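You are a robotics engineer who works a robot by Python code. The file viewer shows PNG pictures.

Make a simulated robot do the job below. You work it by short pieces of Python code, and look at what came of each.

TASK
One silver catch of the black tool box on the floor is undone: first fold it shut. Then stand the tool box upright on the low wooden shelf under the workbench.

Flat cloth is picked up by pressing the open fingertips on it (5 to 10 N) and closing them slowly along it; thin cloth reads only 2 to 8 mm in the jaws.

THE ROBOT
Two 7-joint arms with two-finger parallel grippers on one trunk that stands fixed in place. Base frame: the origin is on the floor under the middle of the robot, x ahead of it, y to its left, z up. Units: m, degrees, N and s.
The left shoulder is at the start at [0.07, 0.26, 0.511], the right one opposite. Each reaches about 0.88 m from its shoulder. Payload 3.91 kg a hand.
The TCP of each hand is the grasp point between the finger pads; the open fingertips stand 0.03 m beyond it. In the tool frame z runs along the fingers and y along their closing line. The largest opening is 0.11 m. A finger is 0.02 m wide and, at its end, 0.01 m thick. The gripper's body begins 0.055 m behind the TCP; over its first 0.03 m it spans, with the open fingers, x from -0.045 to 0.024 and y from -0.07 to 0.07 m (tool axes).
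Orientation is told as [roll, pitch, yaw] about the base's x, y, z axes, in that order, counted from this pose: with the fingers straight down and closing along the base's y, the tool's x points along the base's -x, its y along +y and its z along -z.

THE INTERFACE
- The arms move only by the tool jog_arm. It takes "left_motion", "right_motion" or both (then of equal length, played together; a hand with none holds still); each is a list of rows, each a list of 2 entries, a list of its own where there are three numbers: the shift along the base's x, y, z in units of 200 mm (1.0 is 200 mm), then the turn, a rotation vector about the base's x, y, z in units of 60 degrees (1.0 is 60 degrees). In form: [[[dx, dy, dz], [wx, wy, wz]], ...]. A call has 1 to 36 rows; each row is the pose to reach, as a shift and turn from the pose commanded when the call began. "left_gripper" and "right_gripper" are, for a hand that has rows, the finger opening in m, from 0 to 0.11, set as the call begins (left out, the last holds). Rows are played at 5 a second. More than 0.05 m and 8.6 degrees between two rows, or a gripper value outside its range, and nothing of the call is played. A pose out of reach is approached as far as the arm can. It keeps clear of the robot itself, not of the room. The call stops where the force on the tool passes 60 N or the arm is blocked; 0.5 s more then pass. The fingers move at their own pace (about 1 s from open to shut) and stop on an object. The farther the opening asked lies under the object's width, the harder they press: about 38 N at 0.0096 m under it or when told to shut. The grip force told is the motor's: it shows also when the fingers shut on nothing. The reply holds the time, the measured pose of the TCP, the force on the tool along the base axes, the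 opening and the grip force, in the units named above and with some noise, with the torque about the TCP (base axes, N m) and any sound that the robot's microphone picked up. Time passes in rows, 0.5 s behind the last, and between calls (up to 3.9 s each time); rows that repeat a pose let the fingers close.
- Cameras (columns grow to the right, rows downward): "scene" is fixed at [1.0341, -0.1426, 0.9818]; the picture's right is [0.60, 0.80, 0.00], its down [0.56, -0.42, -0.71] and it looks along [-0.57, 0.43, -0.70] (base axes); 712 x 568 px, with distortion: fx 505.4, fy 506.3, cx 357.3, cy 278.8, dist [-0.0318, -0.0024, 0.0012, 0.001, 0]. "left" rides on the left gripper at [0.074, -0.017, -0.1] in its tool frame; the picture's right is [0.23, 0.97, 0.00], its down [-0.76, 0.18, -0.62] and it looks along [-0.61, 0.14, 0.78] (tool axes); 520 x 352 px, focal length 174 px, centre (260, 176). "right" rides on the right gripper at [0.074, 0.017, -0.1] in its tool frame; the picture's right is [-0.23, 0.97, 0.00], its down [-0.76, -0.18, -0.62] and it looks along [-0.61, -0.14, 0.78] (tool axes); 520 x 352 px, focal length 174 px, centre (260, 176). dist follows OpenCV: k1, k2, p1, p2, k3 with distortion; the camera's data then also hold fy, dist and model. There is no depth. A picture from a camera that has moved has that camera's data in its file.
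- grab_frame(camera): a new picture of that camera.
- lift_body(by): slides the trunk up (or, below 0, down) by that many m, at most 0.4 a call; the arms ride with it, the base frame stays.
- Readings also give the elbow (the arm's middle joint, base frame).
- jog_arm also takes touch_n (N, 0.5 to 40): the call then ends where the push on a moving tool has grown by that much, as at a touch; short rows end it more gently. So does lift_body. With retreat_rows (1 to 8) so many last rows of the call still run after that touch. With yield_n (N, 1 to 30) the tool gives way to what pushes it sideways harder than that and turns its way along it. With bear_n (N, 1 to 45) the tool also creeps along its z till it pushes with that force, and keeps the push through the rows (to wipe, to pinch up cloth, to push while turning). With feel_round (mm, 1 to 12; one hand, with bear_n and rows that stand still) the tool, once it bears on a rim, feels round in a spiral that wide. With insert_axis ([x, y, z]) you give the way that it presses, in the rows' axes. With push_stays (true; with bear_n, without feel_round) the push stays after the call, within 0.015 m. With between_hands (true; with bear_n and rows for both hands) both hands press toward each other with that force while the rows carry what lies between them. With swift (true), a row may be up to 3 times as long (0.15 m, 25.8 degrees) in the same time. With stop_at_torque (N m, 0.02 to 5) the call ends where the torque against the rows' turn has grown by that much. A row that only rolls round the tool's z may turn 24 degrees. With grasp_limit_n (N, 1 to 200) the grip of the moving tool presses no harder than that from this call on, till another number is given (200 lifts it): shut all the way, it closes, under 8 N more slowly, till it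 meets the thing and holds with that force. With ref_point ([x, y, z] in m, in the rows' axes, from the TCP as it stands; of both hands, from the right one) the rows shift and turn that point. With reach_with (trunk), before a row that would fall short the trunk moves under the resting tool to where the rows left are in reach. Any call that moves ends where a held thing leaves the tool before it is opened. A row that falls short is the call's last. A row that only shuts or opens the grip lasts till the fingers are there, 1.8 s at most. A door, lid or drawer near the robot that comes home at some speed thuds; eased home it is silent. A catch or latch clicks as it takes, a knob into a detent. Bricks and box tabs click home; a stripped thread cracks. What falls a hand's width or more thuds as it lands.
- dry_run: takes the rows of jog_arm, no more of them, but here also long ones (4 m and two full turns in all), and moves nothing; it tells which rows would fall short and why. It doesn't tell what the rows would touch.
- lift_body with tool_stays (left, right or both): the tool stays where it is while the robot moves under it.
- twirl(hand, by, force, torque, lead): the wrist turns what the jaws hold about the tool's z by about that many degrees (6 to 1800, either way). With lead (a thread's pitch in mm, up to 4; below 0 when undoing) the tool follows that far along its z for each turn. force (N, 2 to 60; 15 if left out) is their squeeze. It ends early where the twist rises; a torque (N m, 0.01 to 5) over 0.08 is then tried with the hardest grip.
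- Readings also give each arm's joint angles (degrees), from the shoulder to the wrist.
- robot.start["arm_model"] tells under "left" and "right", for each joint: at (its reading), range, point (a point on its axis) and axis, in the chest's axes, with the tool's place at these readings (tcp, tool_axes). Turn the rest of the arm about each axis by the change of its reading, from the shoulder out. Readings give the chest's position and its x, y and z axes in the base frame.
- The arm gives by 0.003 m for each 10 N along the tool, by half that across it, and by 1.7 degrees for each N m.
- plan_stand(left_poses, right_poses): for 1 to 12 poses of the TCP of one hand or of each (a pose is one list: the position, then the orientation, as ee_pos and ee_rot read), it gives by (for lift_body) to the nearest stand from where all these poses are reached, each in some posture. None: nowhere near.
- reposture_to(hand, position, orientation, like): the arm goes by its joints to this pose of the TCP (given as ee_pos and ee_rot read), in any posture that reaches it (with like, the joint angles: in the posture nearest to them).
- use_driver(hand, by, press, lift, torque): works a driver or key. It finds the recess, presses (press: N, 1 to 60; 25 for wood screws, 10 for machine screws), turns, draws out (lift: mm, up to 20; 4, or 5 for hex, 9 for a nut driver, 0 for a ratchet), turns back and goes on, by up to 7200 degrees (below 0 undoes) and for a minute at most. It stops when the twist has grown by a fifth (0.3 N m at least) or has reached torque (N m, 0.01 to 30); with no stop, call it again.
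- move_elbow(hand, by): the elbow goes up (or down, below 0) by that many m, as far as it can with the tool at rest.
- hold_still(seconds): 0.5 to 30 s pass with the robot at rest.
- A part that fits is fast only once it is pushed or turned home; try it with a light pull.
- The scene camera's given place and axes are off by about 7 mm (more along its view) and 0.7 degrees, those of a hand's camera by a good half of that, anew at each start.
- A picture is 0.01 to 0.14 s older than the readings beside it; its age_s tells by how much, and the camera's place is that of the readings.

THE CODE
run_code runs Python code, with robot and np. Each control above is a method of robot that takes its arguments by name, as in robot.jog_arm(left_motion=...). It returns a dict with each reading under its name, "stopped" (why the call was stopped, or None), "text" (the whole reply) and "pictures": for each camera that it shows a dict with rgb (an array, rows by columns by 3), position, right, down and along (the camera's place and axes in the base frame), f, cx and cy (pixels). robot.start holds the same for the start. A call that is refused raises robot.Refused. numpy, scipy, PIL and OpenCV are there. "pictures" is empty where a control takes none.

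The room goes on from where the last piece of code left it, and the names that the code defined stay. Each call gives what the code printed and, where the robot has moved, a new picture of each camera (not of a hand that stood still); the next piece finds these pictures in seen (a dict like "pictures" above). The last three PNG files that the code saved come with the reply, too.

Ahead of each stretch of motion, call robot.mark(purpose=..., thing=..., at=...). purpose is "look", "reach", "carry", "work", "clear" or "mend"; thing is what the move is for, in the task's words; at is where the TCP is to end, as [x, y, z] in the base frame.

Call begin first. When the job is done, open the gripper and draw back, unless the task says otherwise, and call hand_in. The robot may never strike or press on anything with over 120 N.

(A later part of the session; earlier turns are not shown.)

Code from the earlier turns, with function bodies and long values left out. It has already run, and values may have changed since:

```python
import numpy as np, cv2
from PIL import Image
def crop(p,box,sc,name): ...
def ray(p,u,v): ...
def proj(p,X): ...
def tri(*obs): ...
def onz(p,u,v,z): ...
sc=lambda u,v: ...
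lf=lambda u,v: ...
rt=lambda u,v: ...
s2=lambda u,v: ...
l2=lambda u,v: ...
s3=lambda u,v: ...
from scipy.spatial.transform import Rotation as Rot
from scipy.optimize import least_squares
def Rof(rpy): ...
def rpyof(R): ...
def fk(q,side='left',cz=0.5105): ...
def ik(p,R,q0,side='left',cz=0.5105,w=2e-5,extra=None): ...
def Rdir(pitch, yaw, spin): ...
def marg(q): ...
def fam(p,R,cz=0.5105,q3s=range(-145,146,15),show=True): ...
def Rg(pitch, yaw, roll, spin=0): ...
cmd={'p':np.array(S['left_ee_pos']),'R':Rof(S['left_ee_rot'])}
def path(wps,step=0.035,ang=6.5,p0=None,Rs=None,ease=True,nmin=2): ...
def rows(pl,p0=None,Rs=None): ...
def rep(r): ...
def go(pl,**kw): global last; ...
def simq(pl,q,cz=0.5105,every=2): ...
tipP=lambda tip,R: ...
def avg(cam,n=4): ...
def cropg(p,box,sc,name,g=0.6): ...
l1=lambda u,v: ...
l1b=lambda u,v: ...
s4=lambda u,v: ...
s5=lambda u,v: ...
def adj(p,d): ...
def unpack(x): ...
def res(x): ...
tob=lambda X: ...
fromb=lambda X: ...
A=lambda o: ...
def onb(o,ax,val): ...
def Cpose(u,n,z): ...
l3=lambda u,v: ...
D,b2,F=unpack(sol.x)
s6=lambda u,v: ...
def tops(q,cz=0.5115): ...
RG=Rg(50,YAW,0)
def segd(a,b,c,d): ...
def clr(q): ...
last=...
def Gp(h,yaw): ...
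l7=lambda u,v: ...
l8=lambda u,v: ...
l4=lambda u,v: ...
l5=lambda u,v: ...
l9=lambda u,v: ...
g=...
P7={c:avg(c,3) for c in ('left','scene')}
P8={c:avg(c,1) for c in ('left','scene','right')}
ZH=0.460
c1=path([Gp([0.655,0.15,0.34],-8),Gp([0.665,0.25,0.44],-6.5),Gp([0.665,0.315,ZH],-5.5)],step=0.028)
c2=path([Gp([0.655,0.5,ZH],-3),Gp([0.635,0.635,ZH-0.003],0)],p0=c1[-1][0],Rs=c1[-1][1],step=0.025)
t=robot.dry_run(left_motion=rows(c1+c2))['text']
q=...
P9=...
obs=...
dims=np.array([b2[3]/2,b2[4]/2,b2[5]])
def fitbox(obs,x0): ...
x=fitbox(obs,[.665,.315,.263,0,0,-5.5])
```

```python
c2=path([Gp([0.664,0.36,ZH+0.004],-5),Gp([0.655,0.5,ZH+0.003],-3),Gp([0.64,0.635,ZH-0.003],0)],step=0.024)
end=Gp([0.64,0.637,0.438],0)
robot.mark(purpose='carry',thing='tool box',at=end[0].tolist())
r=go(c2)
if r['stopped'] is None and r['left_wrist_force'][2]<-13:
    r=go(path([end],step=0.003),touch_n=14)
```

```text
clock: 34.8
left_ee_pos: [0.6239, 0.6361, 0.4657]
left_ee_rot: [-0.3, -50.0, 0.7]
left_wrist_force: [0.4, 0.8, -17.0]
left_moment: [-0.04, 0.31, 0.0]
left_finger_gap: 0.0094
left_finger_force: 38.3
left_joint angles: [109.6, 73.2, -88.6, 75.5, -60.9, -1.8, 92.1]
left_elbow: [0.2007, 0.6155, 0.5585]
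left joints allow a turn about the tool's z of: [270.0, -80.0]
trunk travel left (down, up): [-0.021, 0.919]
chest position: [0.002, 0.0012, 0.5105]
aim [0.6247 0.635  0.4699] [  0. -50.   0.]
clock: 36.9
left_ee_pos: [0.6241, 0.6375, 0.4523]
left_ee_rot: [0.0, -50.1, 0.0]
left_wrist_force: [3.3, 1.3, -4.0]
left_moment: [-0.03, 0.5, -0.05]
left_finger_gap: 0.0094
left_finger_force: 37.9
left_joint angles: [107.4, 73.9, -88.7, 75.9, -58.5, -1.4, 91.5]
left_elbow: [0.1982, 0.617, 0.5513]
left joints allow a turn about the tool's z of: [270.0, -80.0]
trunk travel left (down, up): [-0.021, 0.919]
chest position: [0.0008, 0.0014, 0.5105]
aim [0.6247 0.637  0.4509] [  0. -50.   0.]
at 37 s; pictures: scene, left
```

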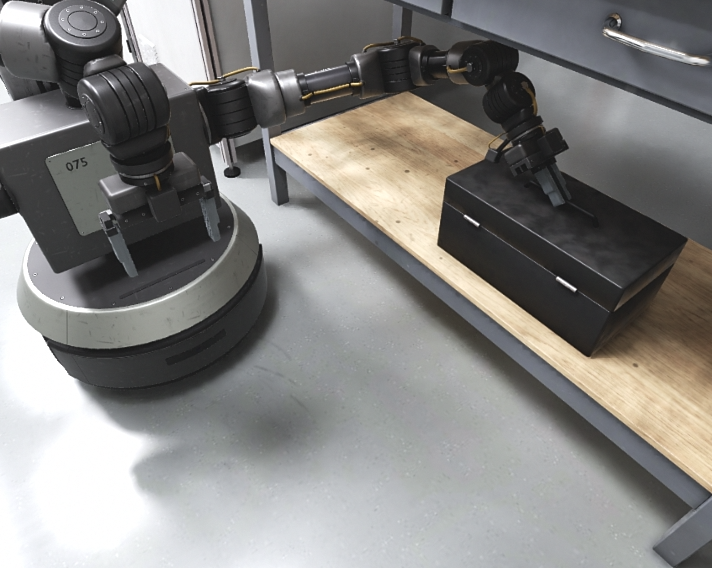

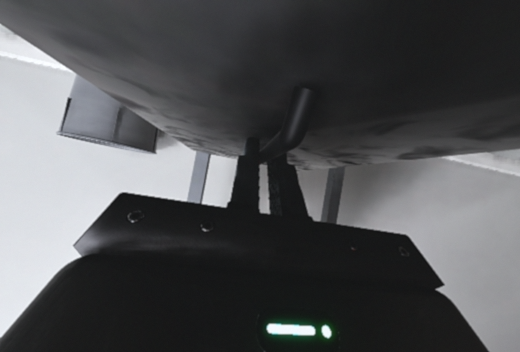

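```python
Ra=Rg(59,0,0);Rz=Rg(62,-6,0)
out=path([(tipP([0.648,0.637,0.468],Ra),Ra)],step=0.011,ang=3,ease=False)
out+=path([(tipP([0.655,0.56,0.472],Rg(62,-1,0)),Rg(62,-1,0)),(tipP([0.68,0.33,0.475],Rz),Rz)],p0=out[-1][0],Rs=Ra,step=0.035)
t=robot.dry_run(left_motion=rows(out))['text'];print(t)
q=np.array(last['left_joint angles']);mx=0
for p,R in out:
    q,e=ik(p,R,q);mx=max(mx,tops(q)[0].max())
print('top',mx)
if t.startswith('every row') and mx<0.70:
    robot.mark(purpose='clear',thing='tool box',at=out[-1][0].tolist())
    r=go([(cmd['p'],cmd['R'])],left_gripper=0.045)
    if r['left_finger_gap']>0.035: r=go(out)
    PA={c:avg(c,3) for c in ('left','scene','right')}
    for k in PA:PA[k]['name']=k
    cropg(PA['scene'],(420,130,712,380),4,'a.png',0.7)
```

```text
every row is in reach
top 0.6826707337424025
clock: 38.5
left_ee_pos: [0.6227, 0.6368, 0.4555]
left_ee_rot: [0.0, -50.1, 0.0]
left_wrist_force: [-0.1, -0.8, 0.1]
left_mean force: [0.2, -0.27, -2.47]
left_moment: [0.01, 0.0, -0.01]
left_finger_gap: 0.0445
left_finger_force: 0.0
left_joint angles: [107.5, 73.9, -88.4, 75.9, -58.9, -1.3, 91.4]
left_elbow: [0.1982, 0.617, 0.5513]
left joints allow a turn about the tool's z of: [270.0, -80.0]
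trunk travel left (down, up): [-0.02, 0.92]
chest position: [0.0005, 0.0012, 0.5104]
aim [0.6247 0.637  0.4509] [  0. -50.   0.]
clock: 41.7
left_ee_pos: [0.6537, 0.3327, 0.4891]
left_ee_rot: [0.4, -62.1, -6.2]
left_wrist_force: [0.0, 0.6, 0.2]
left_moment: [-0.01, 0.01, -0.03]
left_finger_gap: 0.0445
left_finger_force: 0.1
left_joint angles: [105.7, 56.4, -86.6, 111.7, -58.4, -31.6, 130.3]
left_elbow: [0.2961, 0.5547, 0.5785]
left joints allow a turn about the tool's z of: [310.0, -40.0]
trunk travel left (down, up): [-0.02, 0.92]
chest position: [0.0005, 0.0011, 0.511]
aim [0.6537 0.3328 0.4891] [  0. -62.  -6.]
at 42 s; pictures: scene, left, a.png
```

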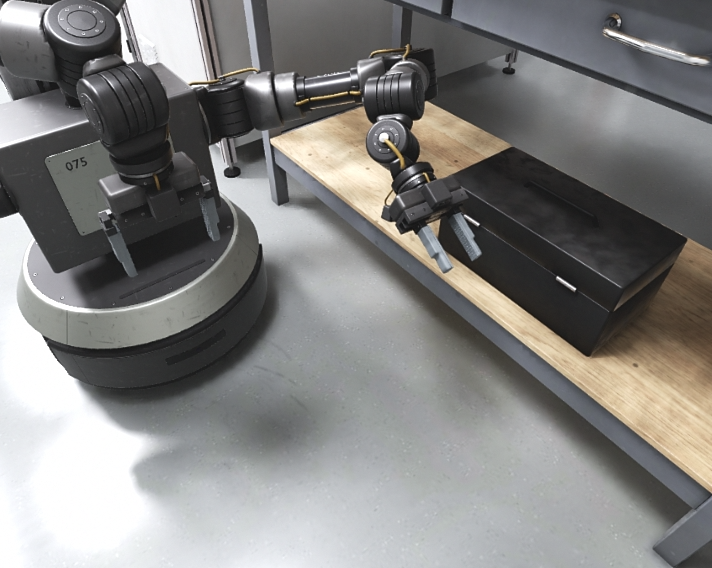

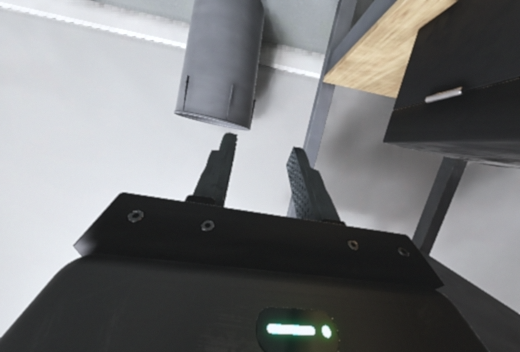

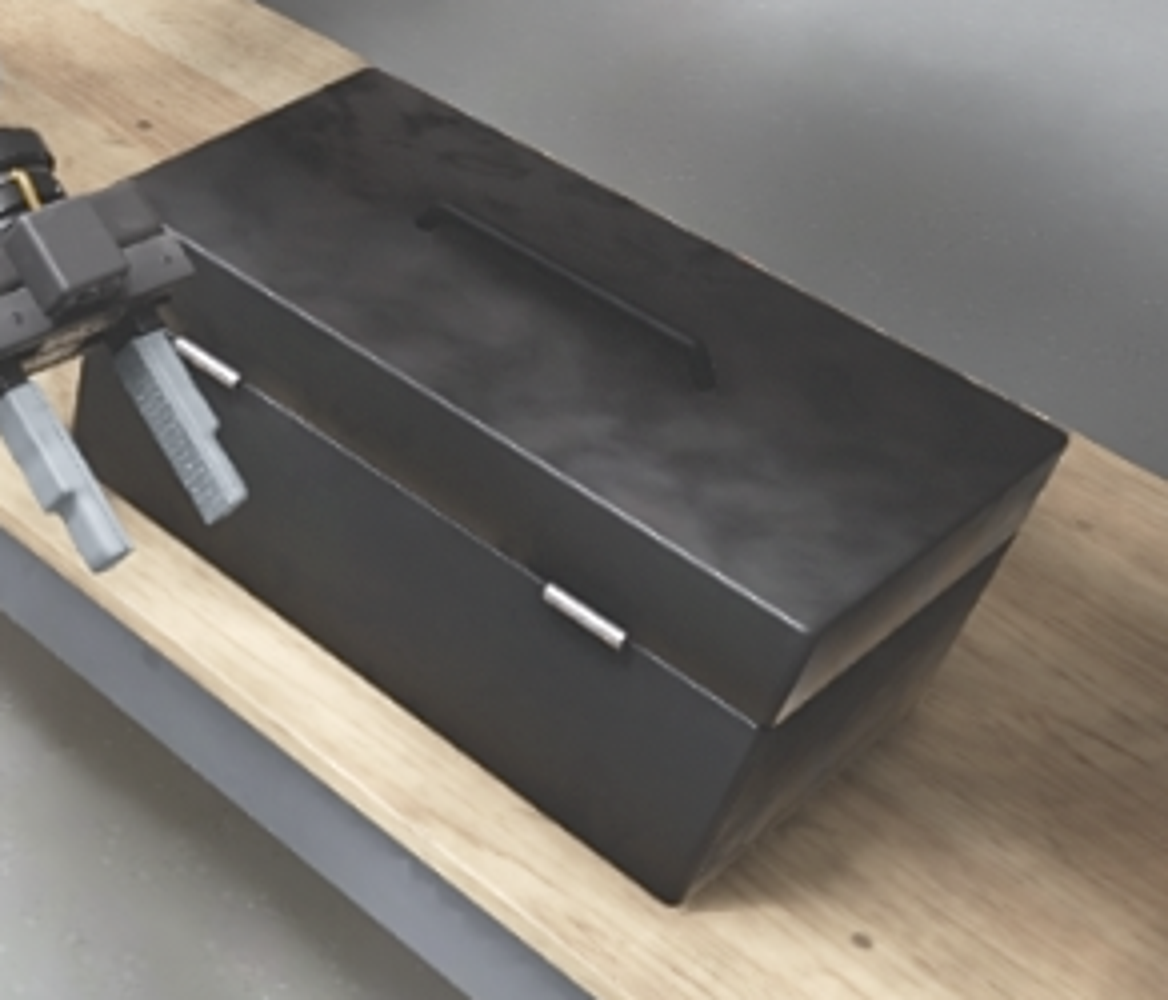

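```python
sa=lambda u,v:(PA['scene'],420+u/4-.5,130+v/4-.5)
x=fitbox([((-1,1,1),sa(370,65)),((1,1,1),sa(1071,436)),((1,-1,1),sa(812,637)),((1,-1,0),sa(676,909)),((-1,-1,0),sa(68,460)),((1,-1,1),(PA['left'],383,142)),((1,-1,0),(PA['left'],419,29))],[.64,.635,.247,0,0,0])
print('front margin',x[1]-dims[1]-0.477)
```

```text
[ 0.6421  0.6368  0.2458  0.1247 -0.1226  0.1476] [ 0.3  0.4 -0.1 -1.1  1.  -0.9 -0.2 -0.4  0.2  0.  -0.7 -0.9 -0.5 -1. ]
front margin 0.057661354973277734
at 42 s; pictures: none, as the robot has not moved
```

Request:
hand_in()

```text
Handed in.
```

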